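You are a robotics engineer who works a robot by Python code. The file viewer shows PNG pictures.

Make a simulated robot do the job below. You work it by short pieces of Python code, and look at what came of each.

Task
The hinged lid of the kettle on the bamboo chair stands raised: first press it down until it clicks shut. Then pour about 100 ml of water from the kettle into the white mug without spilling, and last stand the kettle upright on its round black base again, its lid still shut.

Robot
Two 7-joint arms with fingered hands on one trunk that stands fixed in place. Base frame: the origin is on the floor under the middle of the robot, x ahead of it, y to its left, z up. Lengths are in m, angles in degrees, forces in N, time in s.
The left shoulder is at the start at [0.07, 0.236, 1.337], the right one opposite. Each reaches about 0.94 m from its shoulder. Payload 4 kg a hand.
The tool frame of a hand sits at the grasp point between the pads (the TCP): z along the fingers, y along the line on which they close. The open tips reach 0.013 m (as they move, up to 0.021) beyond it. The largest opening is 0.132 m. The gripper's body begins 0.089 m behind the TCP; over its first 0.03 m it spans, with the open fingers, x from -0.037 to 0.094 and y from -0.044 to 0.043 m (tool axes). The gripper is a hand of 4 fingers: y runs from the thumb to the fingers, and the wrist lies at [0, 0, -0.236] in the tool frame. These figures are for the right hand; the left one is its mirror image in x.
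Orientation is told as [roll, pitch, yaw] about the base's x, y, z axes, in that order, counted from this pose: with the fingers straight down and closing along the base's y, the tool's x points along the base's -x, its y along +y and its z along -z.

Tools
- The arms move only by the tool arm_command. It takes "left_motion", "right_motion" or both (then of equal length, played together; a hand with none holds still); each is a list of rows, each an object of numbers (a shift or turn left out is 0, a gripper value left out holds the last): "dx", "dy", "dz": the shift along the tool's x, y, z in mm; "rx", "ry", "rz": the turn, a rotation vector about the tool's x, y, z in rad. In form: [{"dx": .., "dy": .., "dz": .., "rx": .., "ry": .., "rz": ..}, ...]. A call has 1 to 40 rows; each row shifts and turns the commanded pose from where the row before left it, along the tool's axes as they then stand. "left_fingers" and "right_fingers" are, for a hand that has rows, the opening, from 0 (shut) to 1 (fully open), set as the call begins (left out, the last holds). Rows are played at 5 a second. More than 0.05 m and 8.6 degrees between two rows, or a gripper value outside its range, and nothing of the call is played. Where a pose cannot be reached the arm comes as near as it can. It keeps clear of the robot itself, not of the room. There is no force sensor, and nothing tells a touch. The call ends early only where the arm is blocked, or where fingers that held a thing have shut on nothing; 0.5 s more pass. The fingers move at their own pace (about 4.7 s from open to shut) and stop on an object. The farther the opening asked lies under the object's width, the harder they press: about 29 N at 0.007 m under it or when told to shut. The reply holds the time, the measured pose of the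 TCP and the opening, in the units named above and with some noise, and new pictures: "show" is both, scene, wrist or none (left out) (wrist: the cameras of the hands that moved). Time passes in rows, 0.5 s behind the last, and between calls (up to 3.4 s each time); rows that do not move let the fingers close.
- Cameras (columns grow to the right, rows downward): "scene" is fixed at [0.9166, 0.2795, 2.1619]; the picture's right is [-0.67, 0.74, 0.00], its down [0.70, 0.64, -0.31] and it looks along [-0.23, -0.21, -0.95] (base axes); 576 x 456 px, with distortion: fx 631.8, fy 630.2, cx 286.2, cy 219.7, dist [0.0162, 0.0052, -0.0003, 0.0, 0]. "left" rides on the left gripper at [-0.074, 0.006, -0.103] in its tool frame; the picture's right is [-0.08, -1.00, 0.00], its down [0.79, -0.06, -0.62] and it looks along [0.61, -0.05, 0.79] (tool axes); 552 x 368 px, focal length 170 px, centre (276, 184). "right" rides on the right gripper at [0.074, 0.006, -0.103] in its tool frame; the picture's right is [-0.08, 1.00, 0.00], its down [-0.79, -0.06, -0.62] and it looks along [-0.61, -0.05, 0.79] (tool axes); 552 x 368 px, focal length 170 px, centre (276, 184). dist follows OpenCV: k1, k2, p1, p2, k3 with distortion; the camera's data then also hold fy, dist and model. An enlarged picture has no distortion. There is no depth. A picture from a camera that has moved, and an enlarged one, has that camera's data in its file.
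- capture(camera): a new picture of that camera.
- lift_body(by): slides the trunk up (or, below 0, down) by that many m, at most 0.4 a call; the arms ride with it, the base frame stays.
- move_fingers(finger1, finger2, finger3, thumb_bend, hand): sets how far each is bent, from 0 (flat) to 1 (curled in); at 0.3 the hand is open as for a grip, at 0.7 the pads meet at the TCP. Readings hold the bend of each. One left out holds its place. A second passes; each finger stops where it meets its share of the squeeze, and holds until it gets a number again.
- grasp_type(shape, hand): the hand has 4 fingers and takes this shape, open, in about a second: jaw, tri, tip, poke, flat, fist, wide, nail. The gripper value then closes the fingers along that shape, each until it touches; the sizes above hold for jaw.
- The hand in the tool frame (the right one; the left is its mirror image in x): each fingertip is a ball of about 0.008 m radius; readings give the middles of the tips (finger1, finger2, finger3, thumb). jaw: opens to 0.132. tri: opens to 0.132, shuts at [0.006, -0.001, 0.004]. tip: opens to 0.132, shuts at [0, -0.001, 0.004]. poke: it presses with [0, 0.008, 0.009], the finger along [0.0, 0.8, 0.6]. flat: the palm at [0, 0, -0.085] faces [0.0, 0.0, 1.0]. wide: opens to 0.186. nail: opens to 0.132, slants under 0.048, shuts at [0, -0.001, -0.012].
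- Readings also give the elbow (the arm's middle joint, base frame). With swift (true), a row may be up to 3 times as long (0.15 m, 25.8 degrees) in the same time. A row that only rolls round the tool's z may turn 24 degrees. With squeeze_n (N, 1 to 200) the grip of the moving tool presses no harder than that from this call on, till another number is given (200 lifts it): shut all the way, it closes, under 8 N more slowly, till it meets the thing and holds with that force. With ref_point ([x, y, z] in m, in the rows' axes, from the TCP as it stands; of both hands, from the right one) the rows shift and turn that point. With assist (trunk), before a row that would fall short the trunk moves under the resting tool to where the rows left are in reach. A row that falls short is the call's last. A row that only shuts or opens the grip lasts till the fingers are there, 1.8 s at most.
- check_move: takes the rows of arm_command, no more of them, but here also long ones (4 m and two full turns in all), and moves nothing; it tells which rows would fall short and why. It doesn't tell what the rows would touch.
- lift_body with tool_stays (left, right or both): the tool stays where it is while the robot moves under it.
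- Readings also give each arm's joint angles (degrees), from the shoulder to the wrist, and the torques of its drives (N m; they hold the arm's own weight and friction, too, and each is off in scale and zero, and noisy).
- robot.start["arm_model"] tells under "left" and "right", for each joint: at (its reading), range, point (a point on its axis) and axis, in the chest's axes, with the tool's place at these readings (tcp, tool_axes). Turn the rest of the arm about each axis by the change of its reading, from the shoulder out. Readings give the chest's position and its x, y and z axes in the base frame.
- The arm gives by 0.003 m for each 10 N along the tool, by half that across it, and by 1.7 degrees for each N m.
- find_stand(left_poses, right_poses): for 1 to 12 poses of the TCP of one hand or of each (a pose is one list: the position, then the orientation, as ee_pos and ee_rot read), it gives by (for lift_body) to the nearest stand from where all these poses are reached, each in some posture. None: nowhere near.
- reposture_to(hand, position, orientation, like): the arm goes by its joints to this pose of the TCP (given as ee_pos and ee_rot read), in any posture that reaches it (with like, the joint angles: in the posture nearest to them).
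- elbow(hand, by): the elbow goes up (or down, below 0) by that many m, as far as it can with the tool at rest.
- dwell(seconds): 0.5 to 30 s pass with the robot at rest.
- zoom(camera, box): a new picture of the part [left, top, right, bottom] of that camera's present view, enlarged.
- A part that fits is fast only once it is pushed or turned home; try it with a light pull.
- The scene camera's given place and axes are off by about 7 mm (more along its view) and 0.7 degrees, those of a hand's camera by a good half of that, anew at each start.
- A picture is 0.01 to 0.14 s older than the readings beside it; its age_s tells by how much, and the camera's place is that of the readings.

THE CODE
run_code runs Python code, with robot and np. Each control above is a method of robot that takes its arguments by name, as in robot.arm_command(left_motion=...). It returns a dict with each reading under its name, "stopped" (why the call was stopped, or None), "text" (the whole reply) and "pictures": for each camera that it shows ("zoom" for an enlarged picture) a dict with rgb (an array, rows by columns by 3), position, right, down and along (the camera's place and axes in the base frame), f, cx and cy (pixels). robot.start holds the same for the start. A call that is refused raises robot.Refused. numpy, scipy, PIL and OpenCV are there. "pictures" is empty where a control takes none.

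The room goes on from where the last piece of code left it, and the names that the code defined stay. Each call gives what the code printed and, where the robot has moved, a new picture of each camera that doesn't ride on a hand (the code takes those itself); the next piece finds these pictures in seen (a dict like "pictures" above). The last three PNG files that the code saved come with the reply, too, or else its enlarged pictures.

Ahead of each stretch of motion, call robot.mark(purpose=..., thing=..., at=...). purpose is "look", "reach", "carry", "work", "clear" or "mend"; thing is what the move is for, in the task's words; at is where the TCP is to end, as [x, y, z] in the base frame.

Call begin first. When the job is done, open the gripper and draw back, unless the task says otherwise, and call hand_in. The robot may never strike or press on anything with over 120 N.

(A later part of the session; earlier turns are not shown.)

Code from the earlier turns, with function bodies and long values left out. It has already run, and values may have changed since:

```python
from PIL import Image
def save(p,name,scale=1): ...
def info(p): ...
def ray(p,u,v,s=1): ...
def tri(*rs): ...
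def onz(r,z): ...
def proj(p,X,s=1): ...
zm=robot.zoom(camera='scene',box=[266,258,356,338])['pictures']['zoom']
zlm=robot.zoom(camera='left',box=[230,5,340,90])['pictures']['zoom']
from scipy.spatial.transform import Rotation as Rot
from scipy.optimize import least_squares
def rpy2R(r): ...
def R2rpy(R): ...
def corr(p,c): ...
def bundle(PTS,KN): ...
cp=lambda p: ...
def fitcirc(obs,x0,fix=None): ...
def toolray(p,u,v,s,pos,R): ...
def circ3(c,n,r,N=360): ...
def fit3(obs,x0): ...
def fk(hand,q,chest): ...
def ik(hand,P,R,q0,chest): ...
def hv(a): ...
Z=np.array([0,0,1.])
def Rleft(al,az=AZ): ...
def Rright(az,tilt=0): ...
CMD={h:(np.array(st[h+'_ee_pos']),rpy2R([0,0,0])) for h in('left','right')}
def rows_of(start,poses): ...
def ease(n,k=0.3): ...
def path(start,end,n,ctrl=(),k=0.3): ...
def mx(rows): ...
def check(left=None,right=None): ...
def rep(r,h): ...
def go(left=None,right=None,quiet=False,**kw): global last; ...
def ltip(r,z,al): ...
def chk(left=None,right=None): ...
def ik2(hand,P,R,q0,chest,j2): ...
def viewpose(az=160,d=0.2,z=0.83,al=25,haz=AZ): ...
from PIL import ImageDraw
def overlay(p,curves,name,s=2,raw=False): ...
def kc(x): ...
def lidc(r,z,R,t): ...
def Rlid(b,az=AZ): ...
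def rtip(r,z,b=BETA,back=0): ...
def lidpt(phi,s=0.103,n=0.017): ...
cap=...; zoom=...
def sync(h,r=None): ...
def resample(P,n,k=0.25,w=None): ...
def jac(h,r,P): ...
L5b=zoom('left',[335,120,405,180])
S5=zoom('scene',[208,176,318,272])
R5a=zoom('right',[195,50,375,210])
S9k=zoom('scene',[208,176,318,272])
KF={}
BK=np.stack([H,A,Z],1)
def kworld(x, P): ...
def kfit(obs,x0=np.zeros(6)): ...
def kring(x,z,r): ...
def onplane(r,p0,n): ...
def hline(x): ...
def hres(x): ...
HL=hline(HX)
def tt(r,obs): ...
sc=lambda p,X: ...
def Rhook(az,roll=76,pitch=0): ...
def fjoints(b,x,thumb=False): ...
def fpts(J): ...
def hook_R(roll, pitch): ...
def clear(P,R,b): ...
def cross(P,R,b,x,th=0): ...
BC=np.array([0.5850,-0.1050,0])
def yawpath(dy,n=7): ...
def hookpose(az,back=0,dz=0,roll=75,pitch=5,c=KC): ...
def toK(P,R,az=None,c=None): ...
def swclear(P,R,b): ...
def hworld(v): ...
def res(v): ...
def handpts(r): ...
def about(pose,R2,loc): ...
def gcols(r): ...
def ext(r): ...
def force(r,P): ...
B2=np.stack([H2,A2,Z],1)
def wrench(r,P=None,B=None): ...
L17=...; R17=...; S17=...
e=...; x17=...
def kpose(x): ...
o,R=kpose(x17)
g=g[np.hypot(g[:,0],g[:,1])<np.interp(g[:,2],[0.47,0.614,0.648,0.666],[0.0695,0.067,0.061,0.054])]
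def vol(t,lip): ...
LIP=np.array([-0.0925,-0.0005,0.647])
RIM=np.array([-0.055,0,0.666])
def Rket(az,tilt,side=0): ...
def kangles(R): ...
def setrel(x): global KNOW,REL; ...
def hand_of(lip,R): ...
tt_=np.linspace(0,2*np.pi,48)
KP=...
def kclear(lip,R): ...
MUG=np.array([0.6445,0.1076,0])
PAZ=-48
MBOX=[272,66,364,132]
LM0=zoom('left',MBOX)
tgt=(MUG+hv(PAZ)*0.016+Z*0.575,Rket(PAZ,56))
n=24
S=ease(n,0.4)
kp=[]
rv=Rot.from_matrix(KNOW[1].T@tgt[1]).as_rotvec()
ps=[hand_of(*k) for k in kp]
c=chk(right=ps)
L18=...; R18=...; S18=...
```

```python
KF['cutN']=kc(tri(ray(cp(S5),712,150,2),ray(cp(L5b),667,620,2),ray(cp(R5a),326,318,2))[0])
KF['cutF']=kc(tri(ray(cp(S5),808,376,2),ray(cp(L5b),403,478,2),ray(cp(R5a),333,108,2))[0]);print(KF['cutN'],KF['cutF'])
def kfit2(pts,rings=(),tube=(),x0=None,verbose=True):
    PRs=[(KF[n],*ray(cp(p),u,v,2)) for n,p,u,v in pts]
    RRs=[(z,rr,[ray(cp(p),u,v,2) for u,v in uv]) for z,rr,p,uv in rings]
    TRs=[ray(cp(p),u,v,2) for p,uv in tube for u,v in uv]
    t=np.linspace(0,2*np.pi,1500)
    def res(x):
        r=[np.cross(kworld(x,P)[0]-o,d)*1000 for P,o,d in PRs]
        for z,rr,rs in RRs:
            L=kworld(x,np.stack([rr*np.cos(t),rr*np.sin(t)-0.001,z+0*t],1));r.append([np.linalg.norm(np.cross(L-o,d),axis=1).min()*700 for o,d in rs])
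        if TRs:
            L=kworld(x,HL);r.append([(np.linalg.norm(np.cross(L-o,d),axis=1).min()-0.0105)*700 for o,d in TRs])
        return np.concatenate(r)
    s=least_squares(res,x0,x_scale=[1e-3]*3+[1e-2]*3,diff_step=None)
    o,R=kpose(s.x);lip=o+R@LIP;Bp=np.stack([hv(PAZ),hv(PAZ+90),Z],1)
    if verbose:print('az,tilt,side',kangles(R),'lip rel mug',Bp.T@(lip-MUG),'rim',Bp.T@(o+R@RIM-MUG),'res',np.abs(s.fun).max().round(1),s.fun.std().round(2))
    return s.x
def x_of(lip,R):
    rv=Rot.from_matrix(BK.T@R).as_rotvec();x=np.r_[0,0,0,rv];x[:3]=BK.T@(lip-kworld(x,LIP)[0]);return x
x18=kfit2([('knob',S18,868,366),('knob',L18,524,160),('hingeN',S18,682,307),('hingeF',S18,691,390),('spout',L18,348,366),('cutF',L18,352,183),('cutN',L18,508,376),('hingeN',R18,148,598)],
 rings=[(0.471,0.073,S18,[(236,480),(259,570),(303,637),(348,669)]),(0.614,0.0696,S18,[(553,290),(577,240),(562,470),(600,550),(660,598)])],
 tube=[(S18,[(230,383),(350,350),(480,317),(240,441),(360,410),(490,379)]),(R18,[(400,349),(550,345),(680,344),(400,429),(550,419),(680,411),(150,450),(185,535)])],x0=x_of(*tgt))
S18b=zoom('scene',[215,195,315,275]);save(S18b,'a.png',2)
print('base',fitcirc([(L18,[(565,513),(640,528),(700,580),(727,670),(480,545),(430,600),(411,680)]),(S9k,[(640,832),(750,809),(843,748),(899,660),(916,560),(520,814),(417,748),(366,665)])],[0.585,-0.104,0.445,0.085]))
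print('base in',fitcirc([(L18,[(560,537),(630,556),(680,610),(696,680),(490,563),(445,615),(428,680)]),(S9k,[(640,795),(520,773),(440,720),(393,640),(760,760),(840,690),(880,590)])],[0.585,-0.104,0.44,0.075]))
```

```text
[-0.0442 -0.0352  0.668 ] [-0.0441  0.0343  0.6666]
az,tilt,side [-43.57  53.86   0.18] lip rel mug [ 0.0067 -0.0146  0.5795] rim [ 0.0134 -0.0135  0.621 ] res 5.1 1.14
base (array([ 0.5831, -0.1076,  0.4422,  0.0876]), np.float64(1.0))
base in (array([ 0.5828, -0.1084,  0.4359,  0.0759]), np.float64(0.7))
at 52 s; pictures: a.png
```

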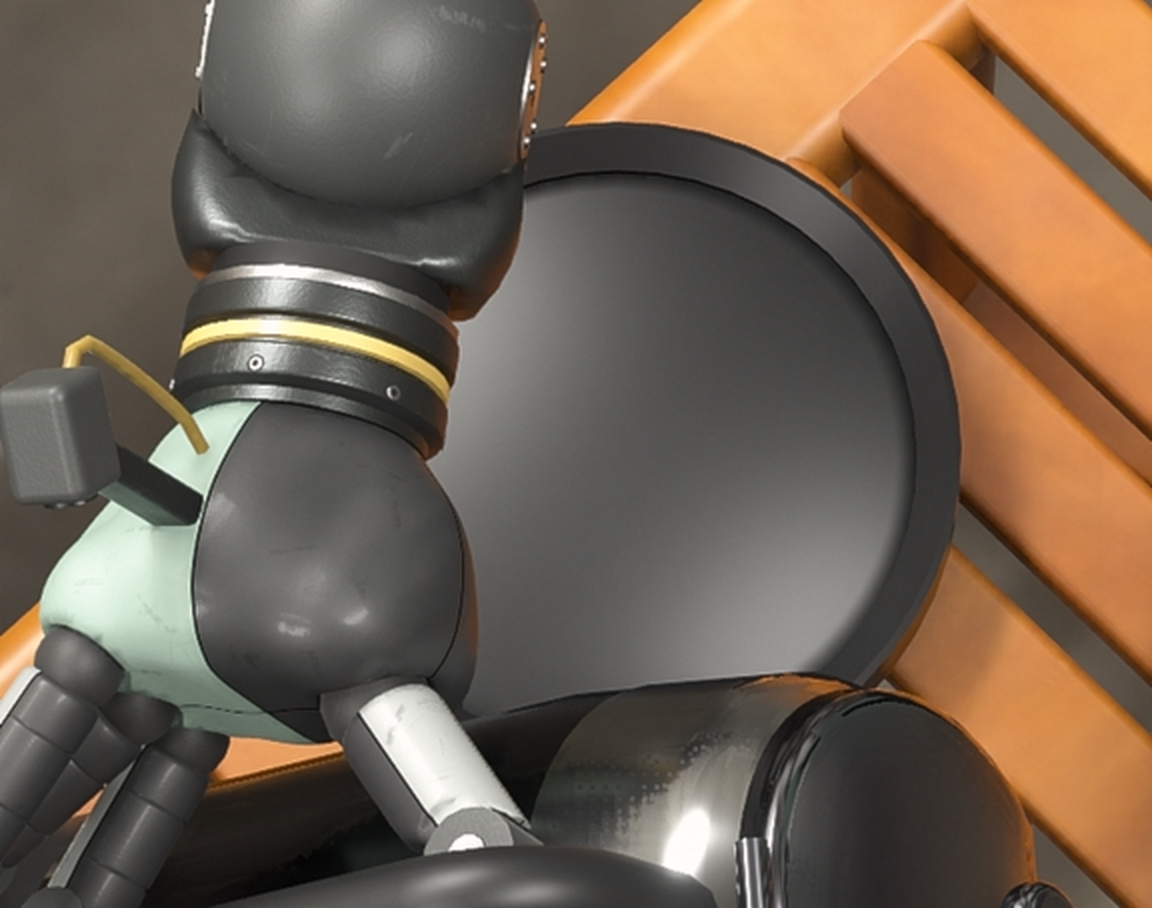

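```python
print('mug',fitcirc([(zm,[(590,250),(761,420),(590,588),(416,420),(710,300),(468,300),(710,540),(468,540)]),(L18,[(222,375),(319,470),(225,563),(132,465),(292,402),(158,405),(160,533),(290,535)])],[0.64,0.11,0.52,0.04]))
PAZ=-44
setrel(x18)
def pourto(tilt,back=0.011,z=0.541,n=6,lat=0,k=0.45):
    global KNOW
    tg=(MUG+hv(PAZ)*back+hv(PAZ+90)*lat+Z*z,Rket(PAZ,tilt));kp=path(KNOW,tg,n,k=k)
    cl=np.min([kclear(*k_) for k_ in kp],0);ps=[hand_of(*k_) for k_ in kp]
    c=chk(right=ps);print('clear',cl,c)
    assert 'short' not in c and cl.min()>8
    robot.mark(purpose='work',thing='the kettle',at=ps[-1][0].tolist())
    r=go(right=ps);KNOW=tg;print(r['right_fingertips']);return r
print(chk(right=[hand_of(MUG+hv(PAZ)*0.01+Z*0.54,Rket(PAZ,t)) for t in (64,75,92)]))
r=pourto(64,z=0.545,n=10)
S19=zoom('scene',[185,225,345,355]);save(S19,'a.png',2)
L19=zoom('left',[270,0,510,160]);save(L19,'b.png',2)
LM=zoom('left',MBOX);save(LM,'c.png',2)
```

```text
mug (array([0.644 , 0.1065, 0.5138, 0.0399]), np.float64(0.79))
every row is in reach
clear [27. 34. 85. 48.] every row is in reach
right t 54.7 pos [ 0.7972 -0.0012  0.6855] err mm [ 0.2 -1.8 -1. ] rot err [ 0.19 -0.26  0.22] gap 0.0982 bend [0.54, 0.0, 0.61, 0.35]
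  q [29.1, -0.8, -13.5, 52.5, -21.6, 15.3, 107.5] tau [28.01, -6.56, 1.66, 15.09, 0.07, 5.61, 0.05] chest [0.0042, 0.0, 1.0469] stopped None
[[0.0227, 0.0339, 0.0059], [-0.0002, 0.1043, -0.0129], [-0.0228, 0.0226, 0.0035], [-0.0006, -0.0766, -0.0008]]
at 57 s; pictures: scene, a.png, b.png, c.png
```

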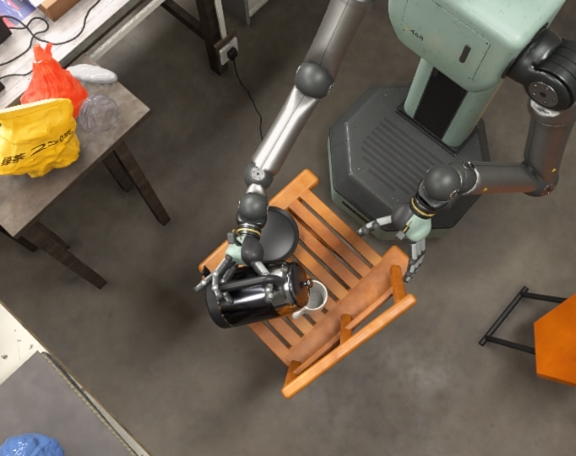

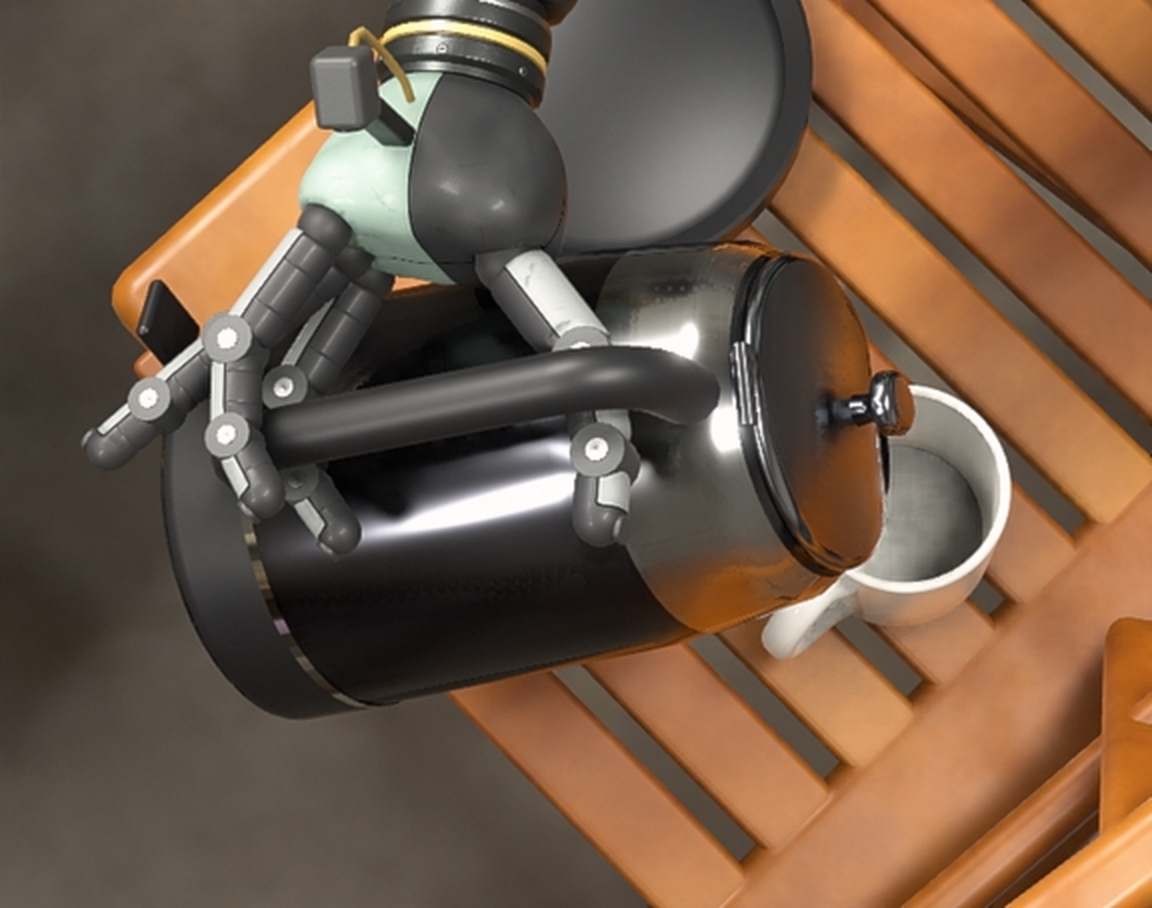

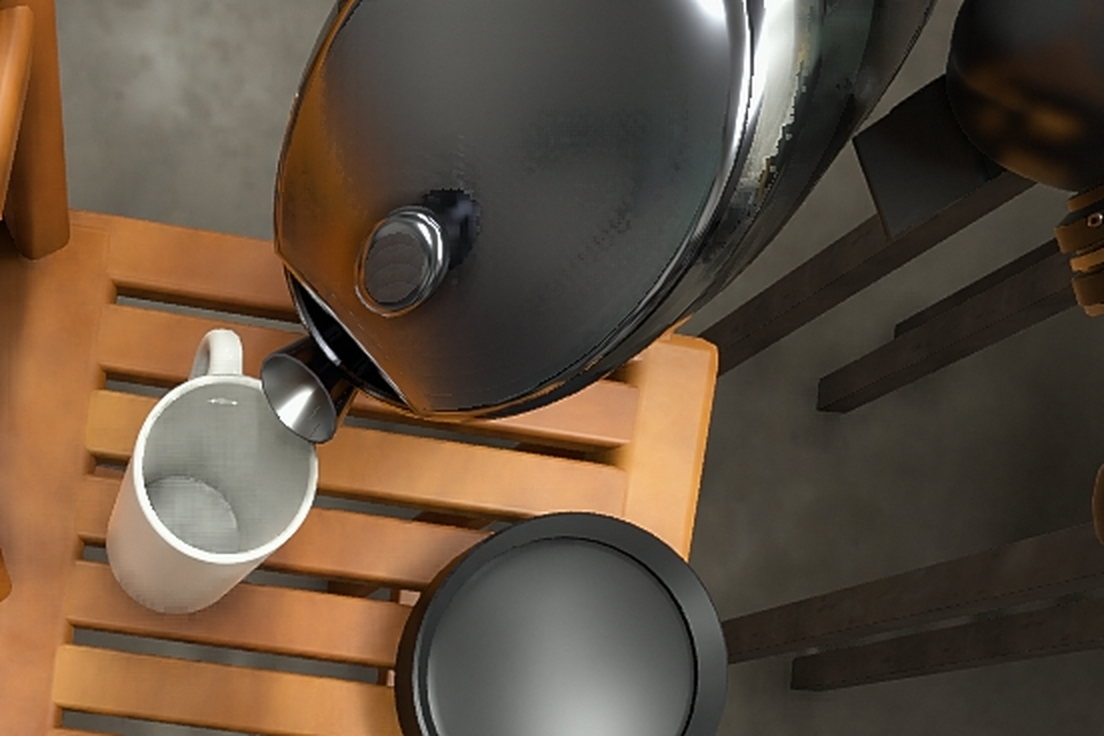

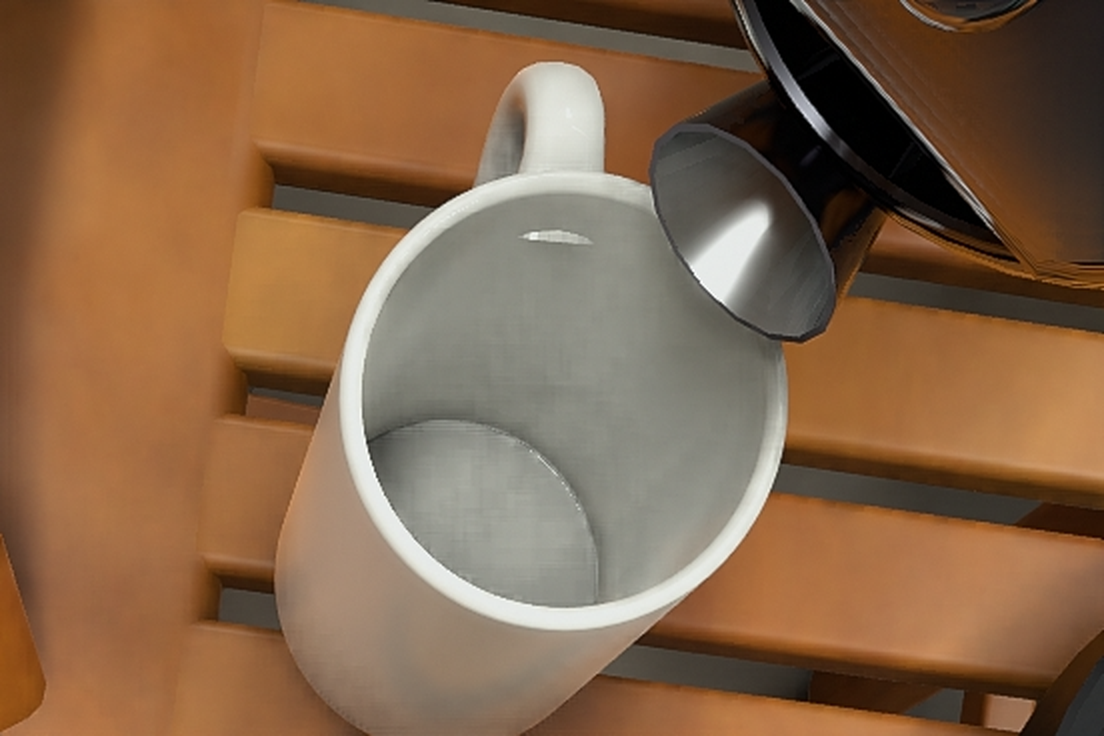

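```python
x19=kfit2([('knob',S19,899,401),('knob',L19,398,266),('hingeN',S19,737,343),('hingeF',S19,747,424),('spout',LM,744,233),('cutF',L19,279,252),('cutN',L19,420,412)],
 rings=[(0.471,0.073,S19,[(254,530),(283,620),(325,678),(362,703)]),(0.614,0.0696,S19,[(600,310),(618,264),(630,560),(662,608),(700,631)])],
 tube=[(S19,[(290,407),(420,379),(560,350),(295,467),(430,441),(560,413)])],x0=x_of(*KNOW))
LMb=zoom('left',MBOX)
mr,e=fitcirc([(LM,[(565,171),(788,400),(565,631),(340,395),(440,205),(375,275),(375,520),(450,595),(690,585),(765,490)])],[0.644,0.107,0.517,0.04],{3:0.0397});print('rim',mr,e)
mi,e=fitcirc([(LM,[(565,194),(768,400),(565,607),(362,395),(450,226),(395,510),(465,578),(680,565),(745,485)])],[0.644,0.107,0.517,0.036],{2:mr[2]});print('rim in',mi,e)
mf,e=fitcirc([(LM,[(370,440),(410,423),(460,419),(520,440),(570,490),(595,550),(598,595)])],[0.644,0.107,0.43,0.0336],{0:mr[0],1:mr[1]});print('floor',mf,e)
mf2,e=fitcirc([(LM,[(370,440),(410,423),(460,419),(520,440),(570,490),(595,550),(598,595)])],[0.644,0.107,0.43,0.0336],{3:0.0336,2:mr[2]-0.089});print('floor',mf2,e)
print('floor all',fitcirc([(zm,[(578,349),(716,480),(443,470),(490,380),(670,385)]),(zlm,[(518,313),(614,440),(508,574),(406,445)]),(LM,[(370,440),(410,423),(460,419),(520,440),(570,490),(595,550),(598,595)])],[0.64,0.11,0.45,0.04]))
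def mring(ml):
    h=ml*1e-6/(np.pi*0.034**2);r=0.0336+h*0.028;c=mf2[:3]+(mr[:3]-mf2[:3])*h/0.089;a=np.radians(np.linspace(-110,50,50))
    return c+r*np.stack([np.cos(a),np.sin(a),0*a],1)
o,R=kpose(x19);lip=o+R@LIP
overlay(LMb,[mring(m) for m in (0,50,100,150)]+[np.linspace(lip,[lip[0],lip[1],0.43],30)],'a.png')
```

```text
az,tilt,side [-41.65  62.42   0.38] lip rel mug [ 0.0083 -0.0082  0.5496] rim [ 0.0088 -0.0074  0.5917] res 2.8 0.98
rim [0.6436 0.1058 0.5139 0.0397] 0.31
rim in [0.6437 0.1057 0.5139 0.0358] 0.33
floor [0.6436 0.1057 0.4257 0.0344] 0.24
floor [0.6447 0.1049 0.4249 0.0336] 0.29
floor all (array([0.6435, 0.1069, 0.4287, 0.0335]), np.float64(0.67))
at 57 s; pictures: a.png
```

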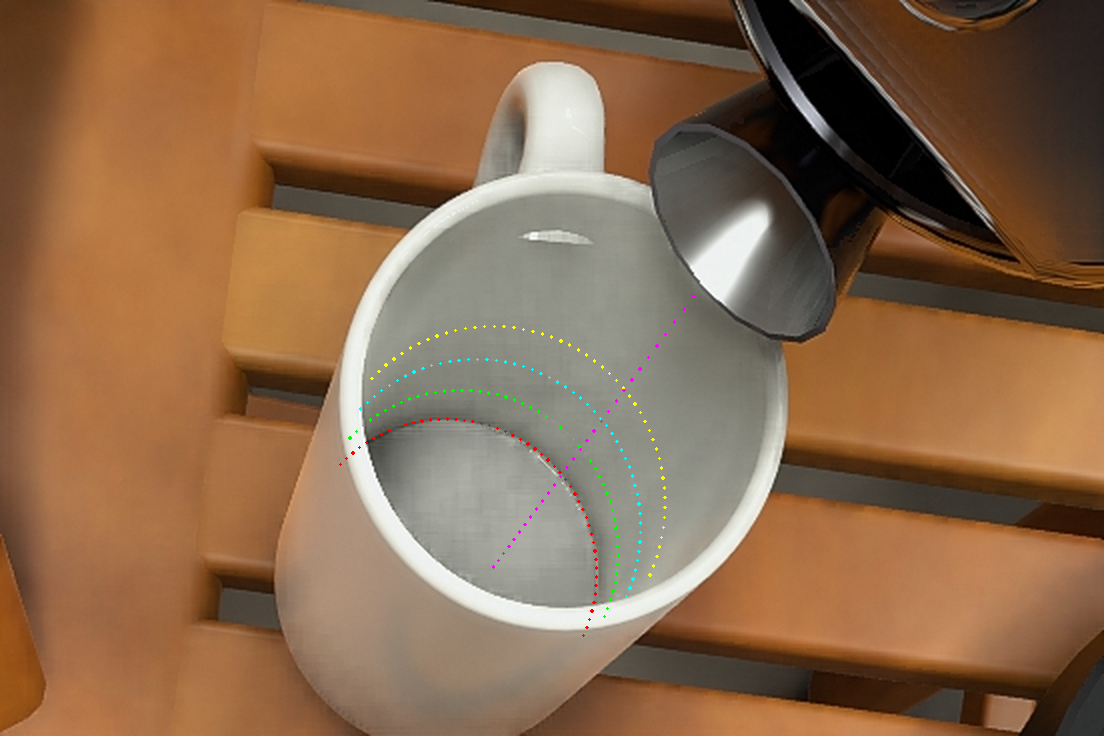

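```python
import cv2
mask=np.zeros((368,552),np.uint8);cv2.fillPoly(mask,[(proj(cp(LMb),circ3(mi[:3],Z,0.031,60),1)).astype(np.int32)],1);mask[:178,318:]=0
def wdiff(p,ref=None):
    ref=LMb if ref is None else ref
    a=cv2.GaussianBlur(np.array(p['rgb'],np.float32),(0,0),2);b=cv2.GaussianBlur(np.array(ref['rgb'],np.float32),(0,0),2)
    m=mask>0;g_=np.median(a[m]/b[m],0);d=np.abs(a/g_-b).max(2)[m];return round(float(np.percentile(d,99.5)),1),int((d>8).sum())
print(wdiff(LM),wdiff(LM0))
T=64
for T in (66,68,70):
    r=pourto(T,back=0.012,z=0.539,lat=0.006,n=4)
    LMc=zoom('left',MBOX);w=wdiff(LMc);print(T,w)
    if w[1]>25:break
save(LMc,'a.png',2)
```

```text
(1.1, 0) (39.1, 10902)
clear [21. 29. 99. 48.] every row is in reach
right t 58.5 pos [0.7993 0.006  0.687 ] err mm [ 1.  -1.7  0.6] rot err [ 0.07 -0.13  0.31] gap 0.0997 bend [0.54, 0.0, 0.61, 0.35]
  q [30.0, -1.3, -14.4, 50.9, -20.7, 16.6, 105.6] tau [29.58, -8.36, 1.32, 14.28, 0.24, 5.67, 0.09] chest [0.0043, 0.0001, 1.0469] stopped None
[[0.0227, 0.0339, 0.0059], [-0.0002, 0.1043, -0.0129], [-0.0228, 0.0226, 0.0035], [-0.0004, -0.0783, -0.0015]]
66 (31.4, 1580)
at 59 s; pictures: scene, a.png
```

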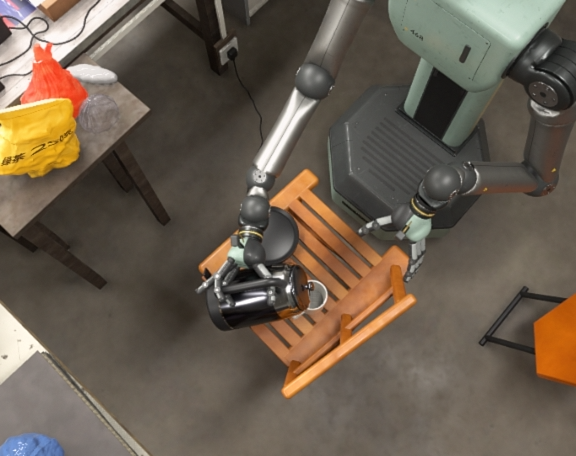

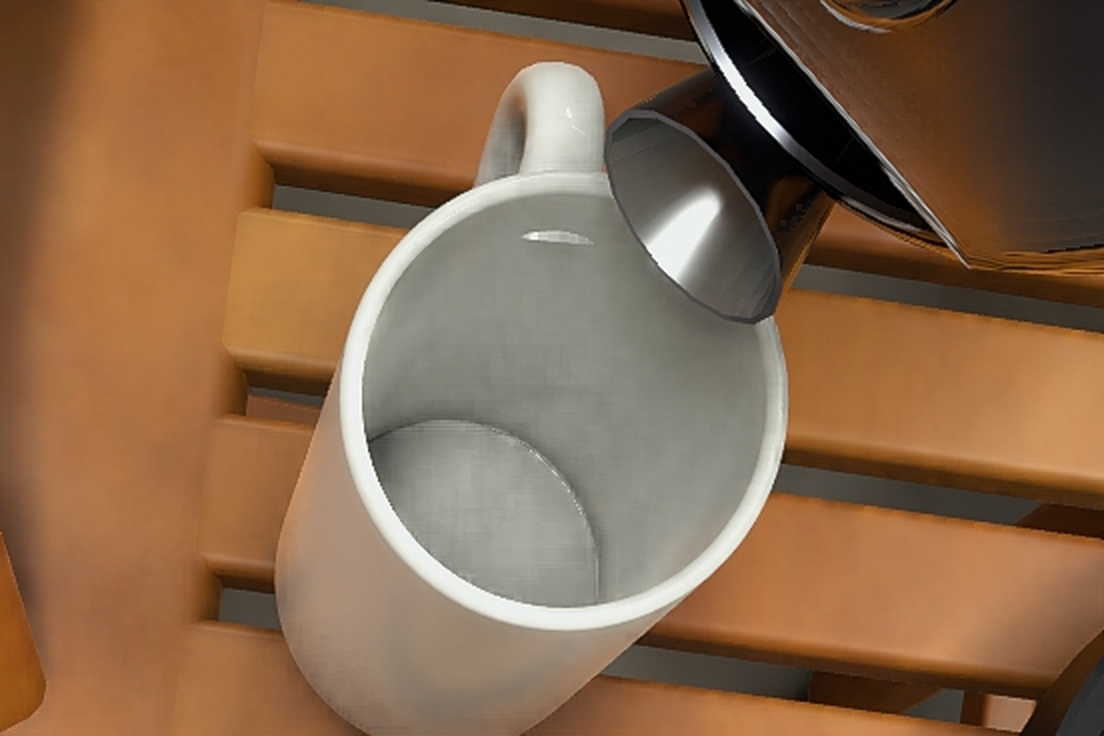

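```python
mask[:175,298:]=0
def hp(p):
    a=np.log(np.array(p['rgb'],np.float32)+5);return cv2.GaussianBlur(a,(0,0),1.5)-cv2.GaussianBlur(a,(0,0),6)
def wd(p,ref):
    d=np.abs(hp(p)-hp(ref)).max(2)[cv2.erode(mask,np.ones((9,9),np.uint8))>0];return round(float(np.percentile(d,99.7)),3),int((d>0.04).sum())
print(wd(LMc,LMb),wd(LMc,LM0))
prev=LMc
for T in (68,70,72):
    r=pourto(T,back=0.012,z=0.538,lat=0.006,n=4)
    LMc=zoom('left',MBOX);w=wd(LMc,prev);print(T,w);prev=LMc
    if w[1]>25:break
save(LMc,'a.png',2)
L20=zoom('left',[270,0,510,160]);save(L20,'b.png',2)
S20=zoom('scene',[185,225,345,355]);save(S20,'c.png',2)
```

```text
(0.032, 27) (0.097, 521)
clear [ 20.  29. 103.  50.] every row is in reach
right t 61.0 pos [0.7945 0.012  0.6924] err mm [0.  0.6 1.2] rot err [ 0.03 -0.19  0.15] gap 0.1001 bend [0.54, 0.0, 0.61, 0.35]
  q [29.1, -1.1, -15.0, 52.9, -20.2, 16.0, 104.3] tau [27.81, -7.17, 1.46, 15.41, 0.22, 5.5, 0.08] chest [0.0042, 0.0001, 1.0469] stopped None
[[0.0227, 0.0339, 0.0059], [-0.0002, 0.1043, -0.0129], [-0.0228, 0.0226, 0.0035], [-0.0004, -0.0783, -0.0015]]
68 (0.022, 2)
clear [ 20.  31. 106.  56.] every row is in reach
right t 62.7 pos [0.7908 0.0138 0.6968] err mm [ 0.2 -1.4  0. ] rot err [-0.   -0.22  0.08] gap 0.1001 bend [0.54, 0.0, 0.61, 0.35]
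  q [28.4, -1.1, -15.6, 54.6, -19.6, 15.5, 102.8] tau [29.37, -8.36, 1.58, 14.71, 0.24, 5.63, 0.05] chest [0.0042, 0.0001, 1.0469] stopped None
[[0.0227, 0.0339, 0.0059], [-0.0002, 0.1043, -0.0129], [-0.0228, 0.0226, 0.0035], [-0.0004, -0.0783, -0.0015]]
70 (0.017, 0)
clear [ 20.  33. 110.  63.] every row is in reach
right t 64.9 pos [0.7875 0.0172 0.7017] err mm [ 1.  -1.9 -0.5] rot err [-0.04 -0.16  0.22] gap 0.1001 bend [0.54, 0.0, 0.61, 0.35]
  q [27.6, -0.9, -16.1, 56.8, -19.1, 14.7, 101.5] tau [27.85, -8.2, 1.7, 15.29, 0.34, 5.53, 0.08] chest [0.0042, 0.0001, 1.0469] stopped None
[[0.0227, 0.0339, 0.0059], [-0.0002, 0.1043, -0.0129], [-0.0228, 0.0226, 0.0035], [-0.0004, -0.0783, -0.0015]]
72 (0.022, 0)
at 66 s; pictures: scene, a.png, b.png, c.png
```

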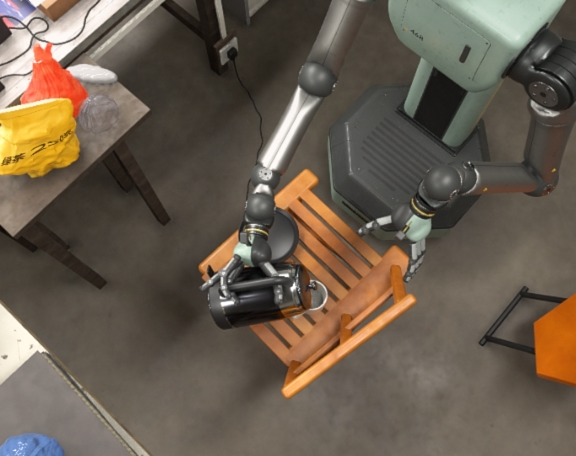

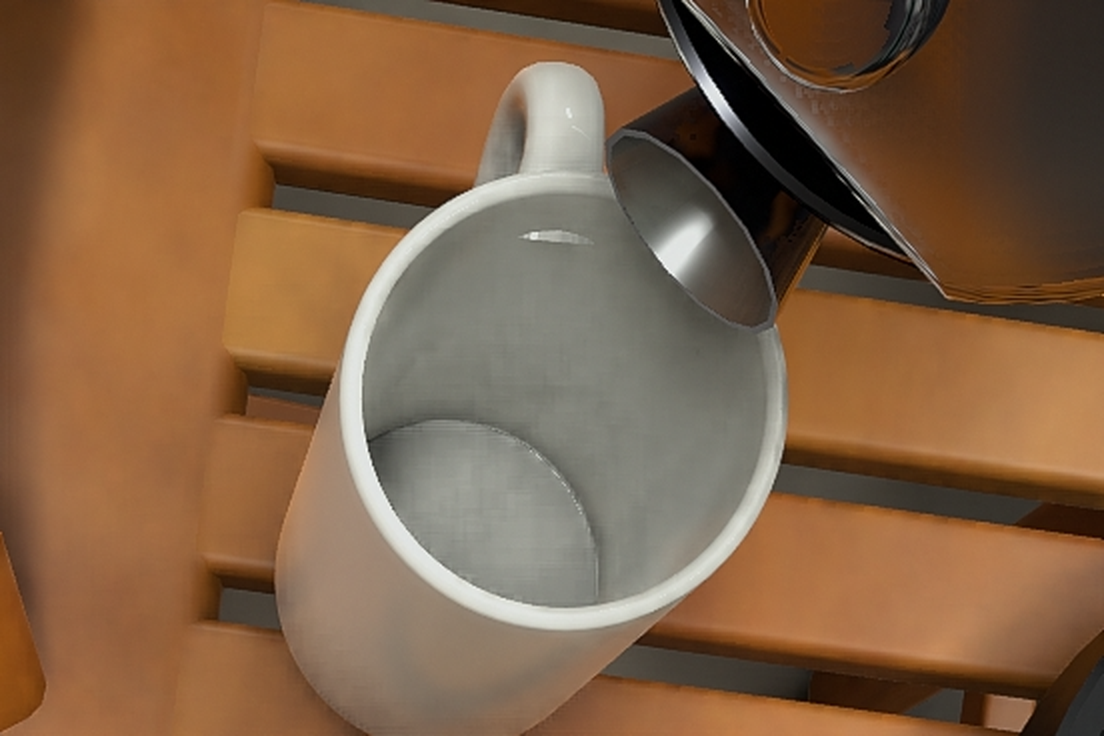

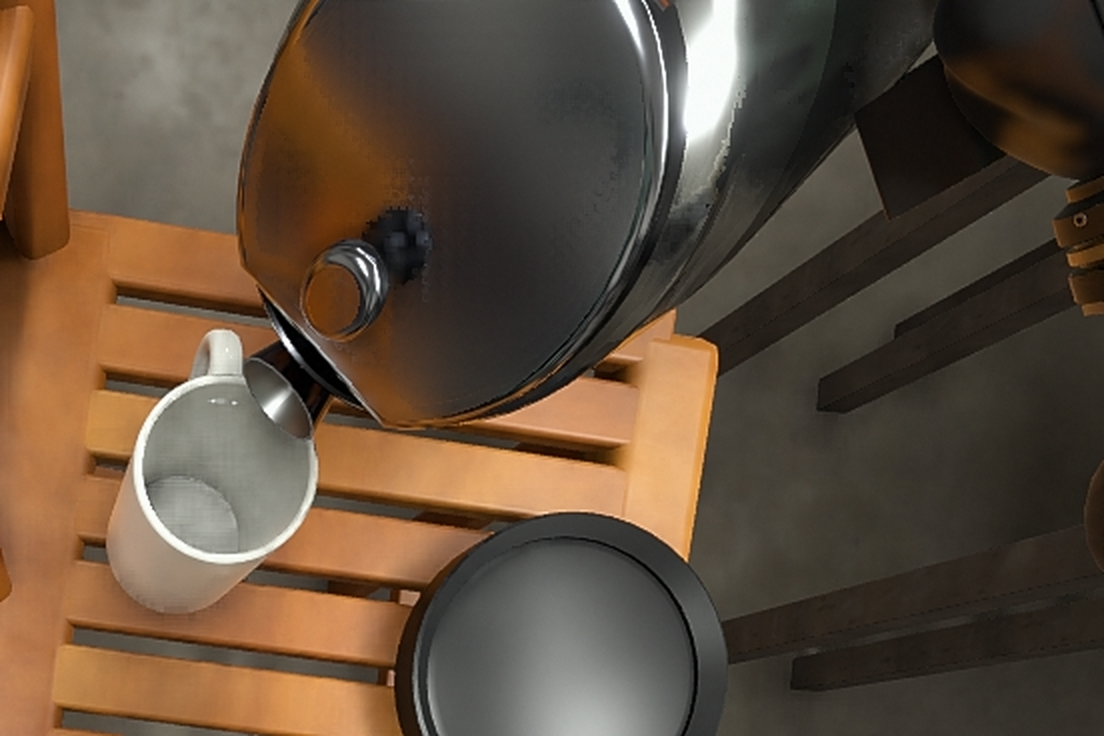

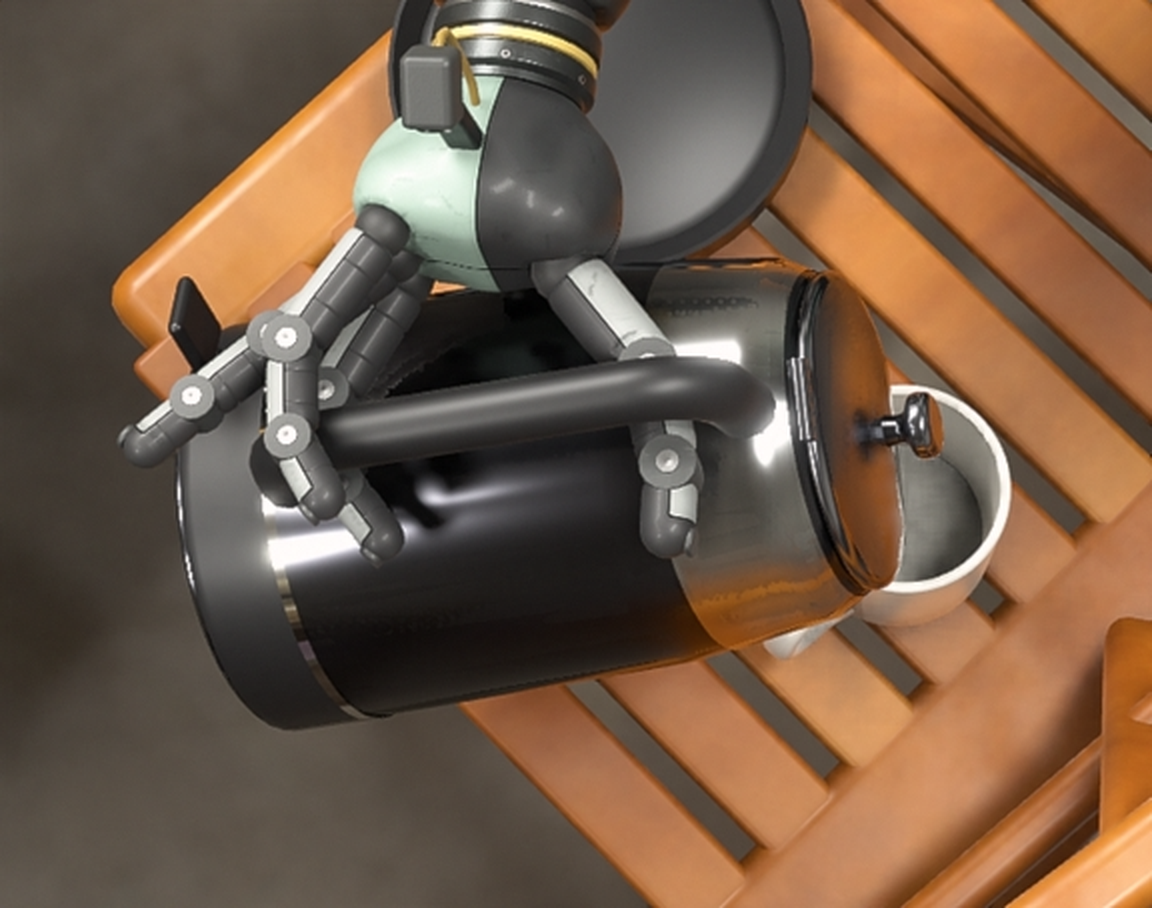

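```python
x20=kfit2([('knob',S20,934,424),('knob',L20,332,302),('hingeN',S20,795,358),('hingeF',S20,807,440),('spout',LMc,692,229),('cutF',L20,243,263),('cutN',L20,386,426)],
 rings=[(0.471,0.073,S20,[(275,540),(297,620),(330,682),(365,715)]),(0.614,0.0696,S20,[(646,310),(660,270),(680,575),(706,627),(738,651)])],
 tube=[(S20,[(350,404),(480,384),(630,360),(355,469),(490,448),(630,422)])],x0=x_of(*KNOW))
Lz=zoom('left',[318,45,378,105]);a=np.array(Lz['rgb'],float);a=255*(a/255)**0.5;save({'rgb':a},'a.png',2)
for t in (72,76,80,84,88):print(t,Rket(0,t)@(RIM-LIP))
```

```text
az,tilt,side [-42.    71.17   0.78] lip rel mug [ 0.0105 -0.0019  0.5416] rim [ 0.0046 -0.0011  0.5833] res 1.7 0.75
72 [-0.0065  0.0005  0.0415]
76 [-0.0094  0.0005  0.041 ]
80 [-0.0122  0.0005  0.0402]
84 [-0.015   0.0005  0.0393]
88 [-0.0177  0.0005  0.0381]
at 66 s; pictures: a.png
```

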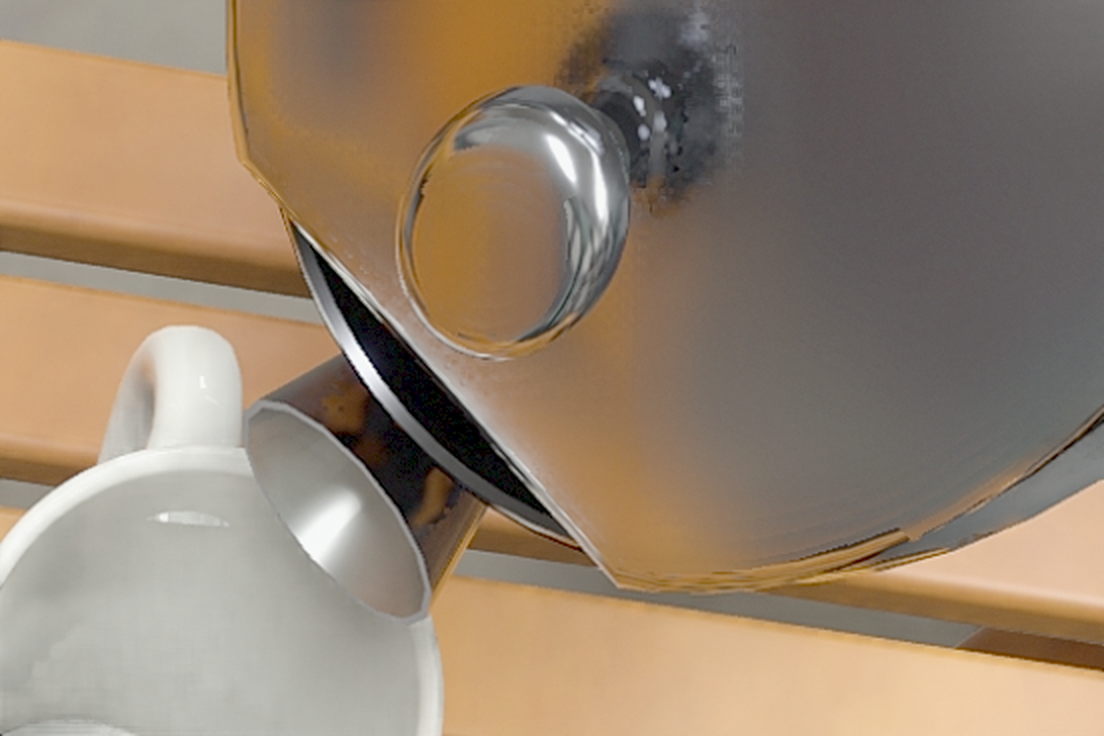

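```python
for T in (74,76,78,80,82):
    r=pourto(T,back=0.012+(T-72)*0.0007,z=0.536,lat=0.007,n=3)
    LMc=zoom('left',MBOX);w=wd(LMc,prev);print(T,w);prev=LMc
    if w[1]>25:break
save(LMc,'a.png',2)
L21=zoom('left',[270,0,510,160]);save(L21,'b.png',2)
S21=zoom('scene',[185,225,345,355]);save(S21,'c.png',2)
```

```text
clear [ 18.  34. 115.  70.] every row is in reach
right t 66.6 pos [0.7835 0.0208 0.7058] err mm [-0.5 -2.1  0.4] rot err [-0.08 -0.35  0.15] gap 0.1002 bend [0.54, 0.0, 0.61, 0.35]
  q [27.2, -0.8, -16.8, 57.7, -18.6, 14.7, 100.1] tau [27.54, -8.62, 1.68, 15.45, 0.51, 5.76, -0.02] chest [0.0042, 0.0001, 1.0469] stopped None
[[0.0227, 0.0339, 0.0059], [-0.0002, 0.1043, -0.0129], [-0.0228, 0.0226, 0.0035], [-0.0004, -0.0783, -0.0015]]
74 (0.018, 0)
clear [ 18.  35. 118.  76.] every row is in reach
right t 68.5 pos [0.7813 0.0255 0.7094] err mm [ 0.6 -0.6 -1. ] rot err [ 0.1  -0.02  0.09] gap 0.1002 bend [0.54, 0.0, 0.61, 0.35]
  q [26.8, -0.8, -17.5, 58.6, -18.1, 15.1, 98.5] tau [27.64, -7.6, 1.82, 15.17, 0.59, 5.59, -0.04] chest [0.0041, 0.0001, 1.0469] stopped None
[[0.0227, 0.0339, 0.0059], [-0.0002, 0.1043, -0.0129], [-0.0228, 0.0226, 0.0035], [-0.0004, -0.0783, -0.0015]]
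76 (0.163, 793)
at 71 s; pictures: scene, a.png, b.png, c.png
```

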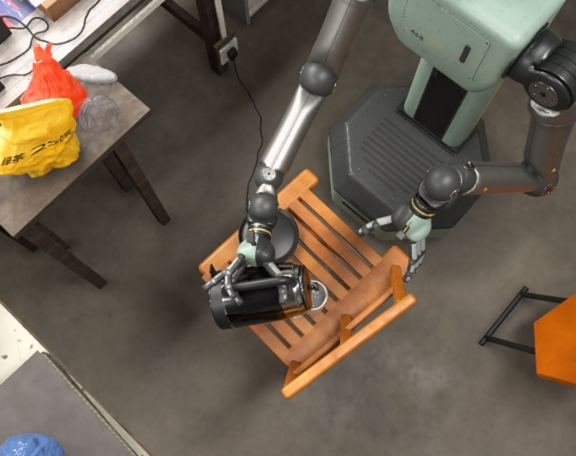

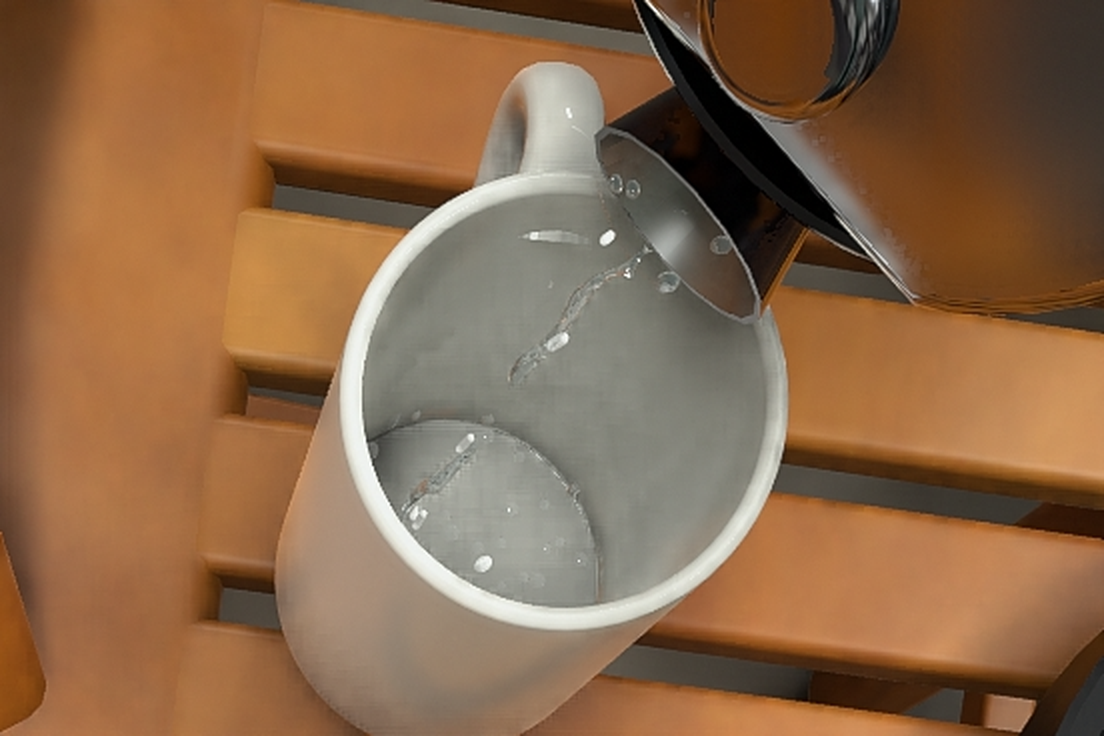

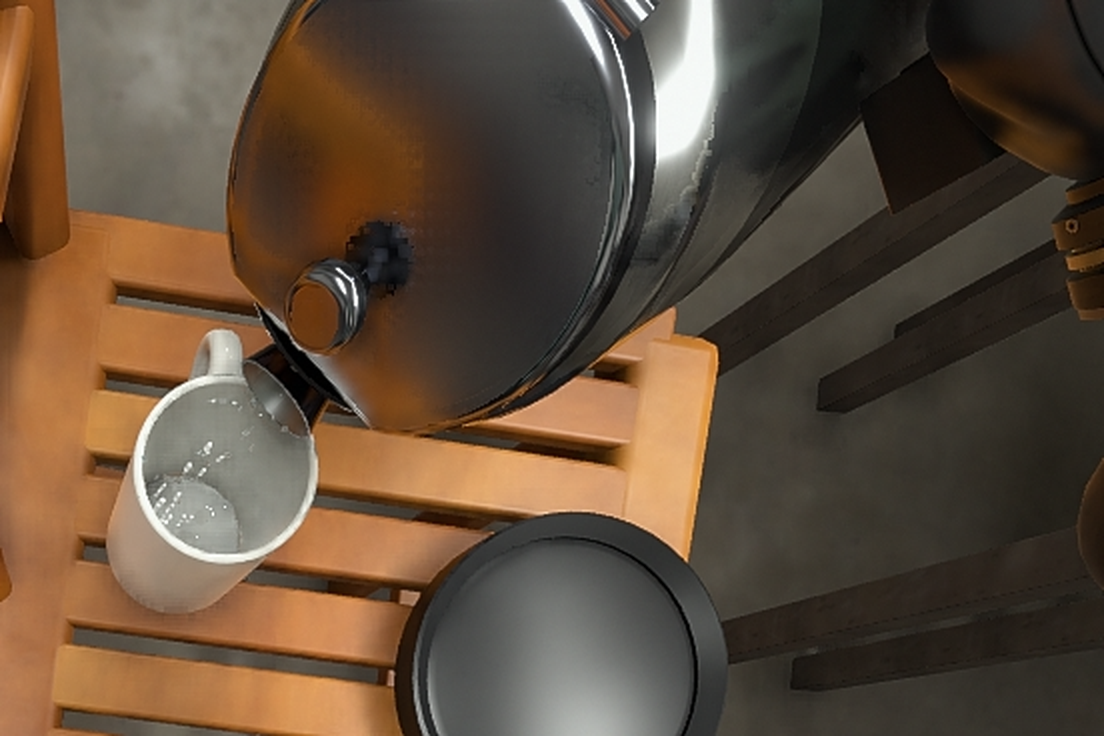

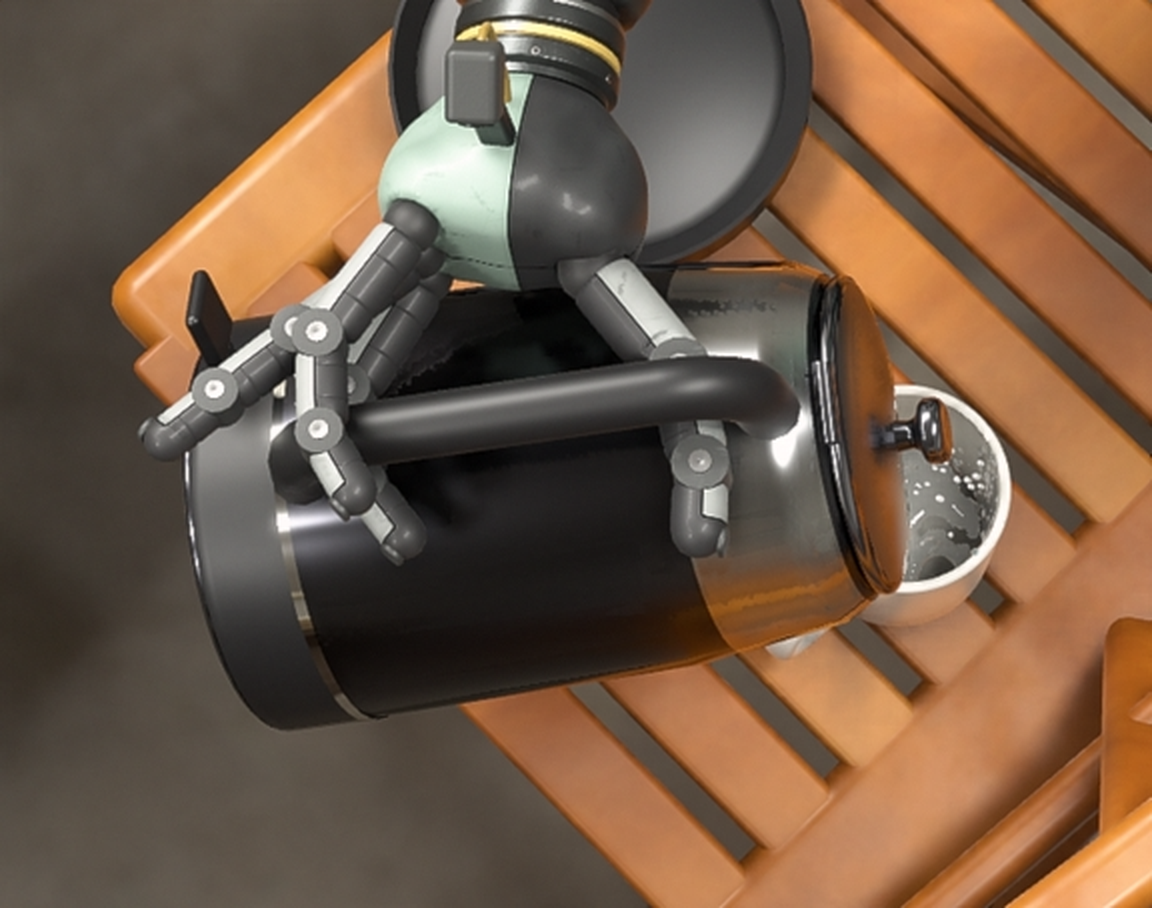

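```python
def unwrap(p,mls=np.arange(-30,181,1),angs=np.linspace(-85,30,230)):
    out=[];a=np.radians(angs);img=np.array(p['rgb'],np.float32)
    for ml in mls:
        h=ml*1e-6/(np.pi*0.034**2);r=0.0336+h*0.028;c=mf2[:3]+(mr[:3]-mf2[:3])*h/0.089
        U=proj(cp(LMb),c+r*np.stack([np.cos(a),np.sin(a),0*a],1),1).astype(np.float32)
        out.append(cv2.remap(img,U[None,:,0],U[None,:,1],cv2.INTER_LINEAR)[0])
    return np.array(out)
def showlevel(ps,name='b.png'):
    ims=[]
    for p in ps:
        u=unwrap(p)[::-1];u=np.clip((u-np.median(u))*3.5+128,0,255).astype(np.uint8);ims.append(cv2.resize(u,(330,211*3),interpolation=cv2.INTER_CUBIC))
    im=Image.fromarray(np.hstack(ims));d=ImageDraw.Draw(im)
    for k in range(len(ps)):
        for ml in range(0,161,20):
            y=(180-ml)*3+1;d.line([k*330,y,k*330+14,y],fill='red');d.text((k*330+16,y-5),str(ml),fill='red')
    im.save(name)
W1=zoom('left',MBOX);save(W1,'a.png',2);showlevel([LMb,LMc,W1])
```

```text
at 75 s; pictures: a.png, b.png
```

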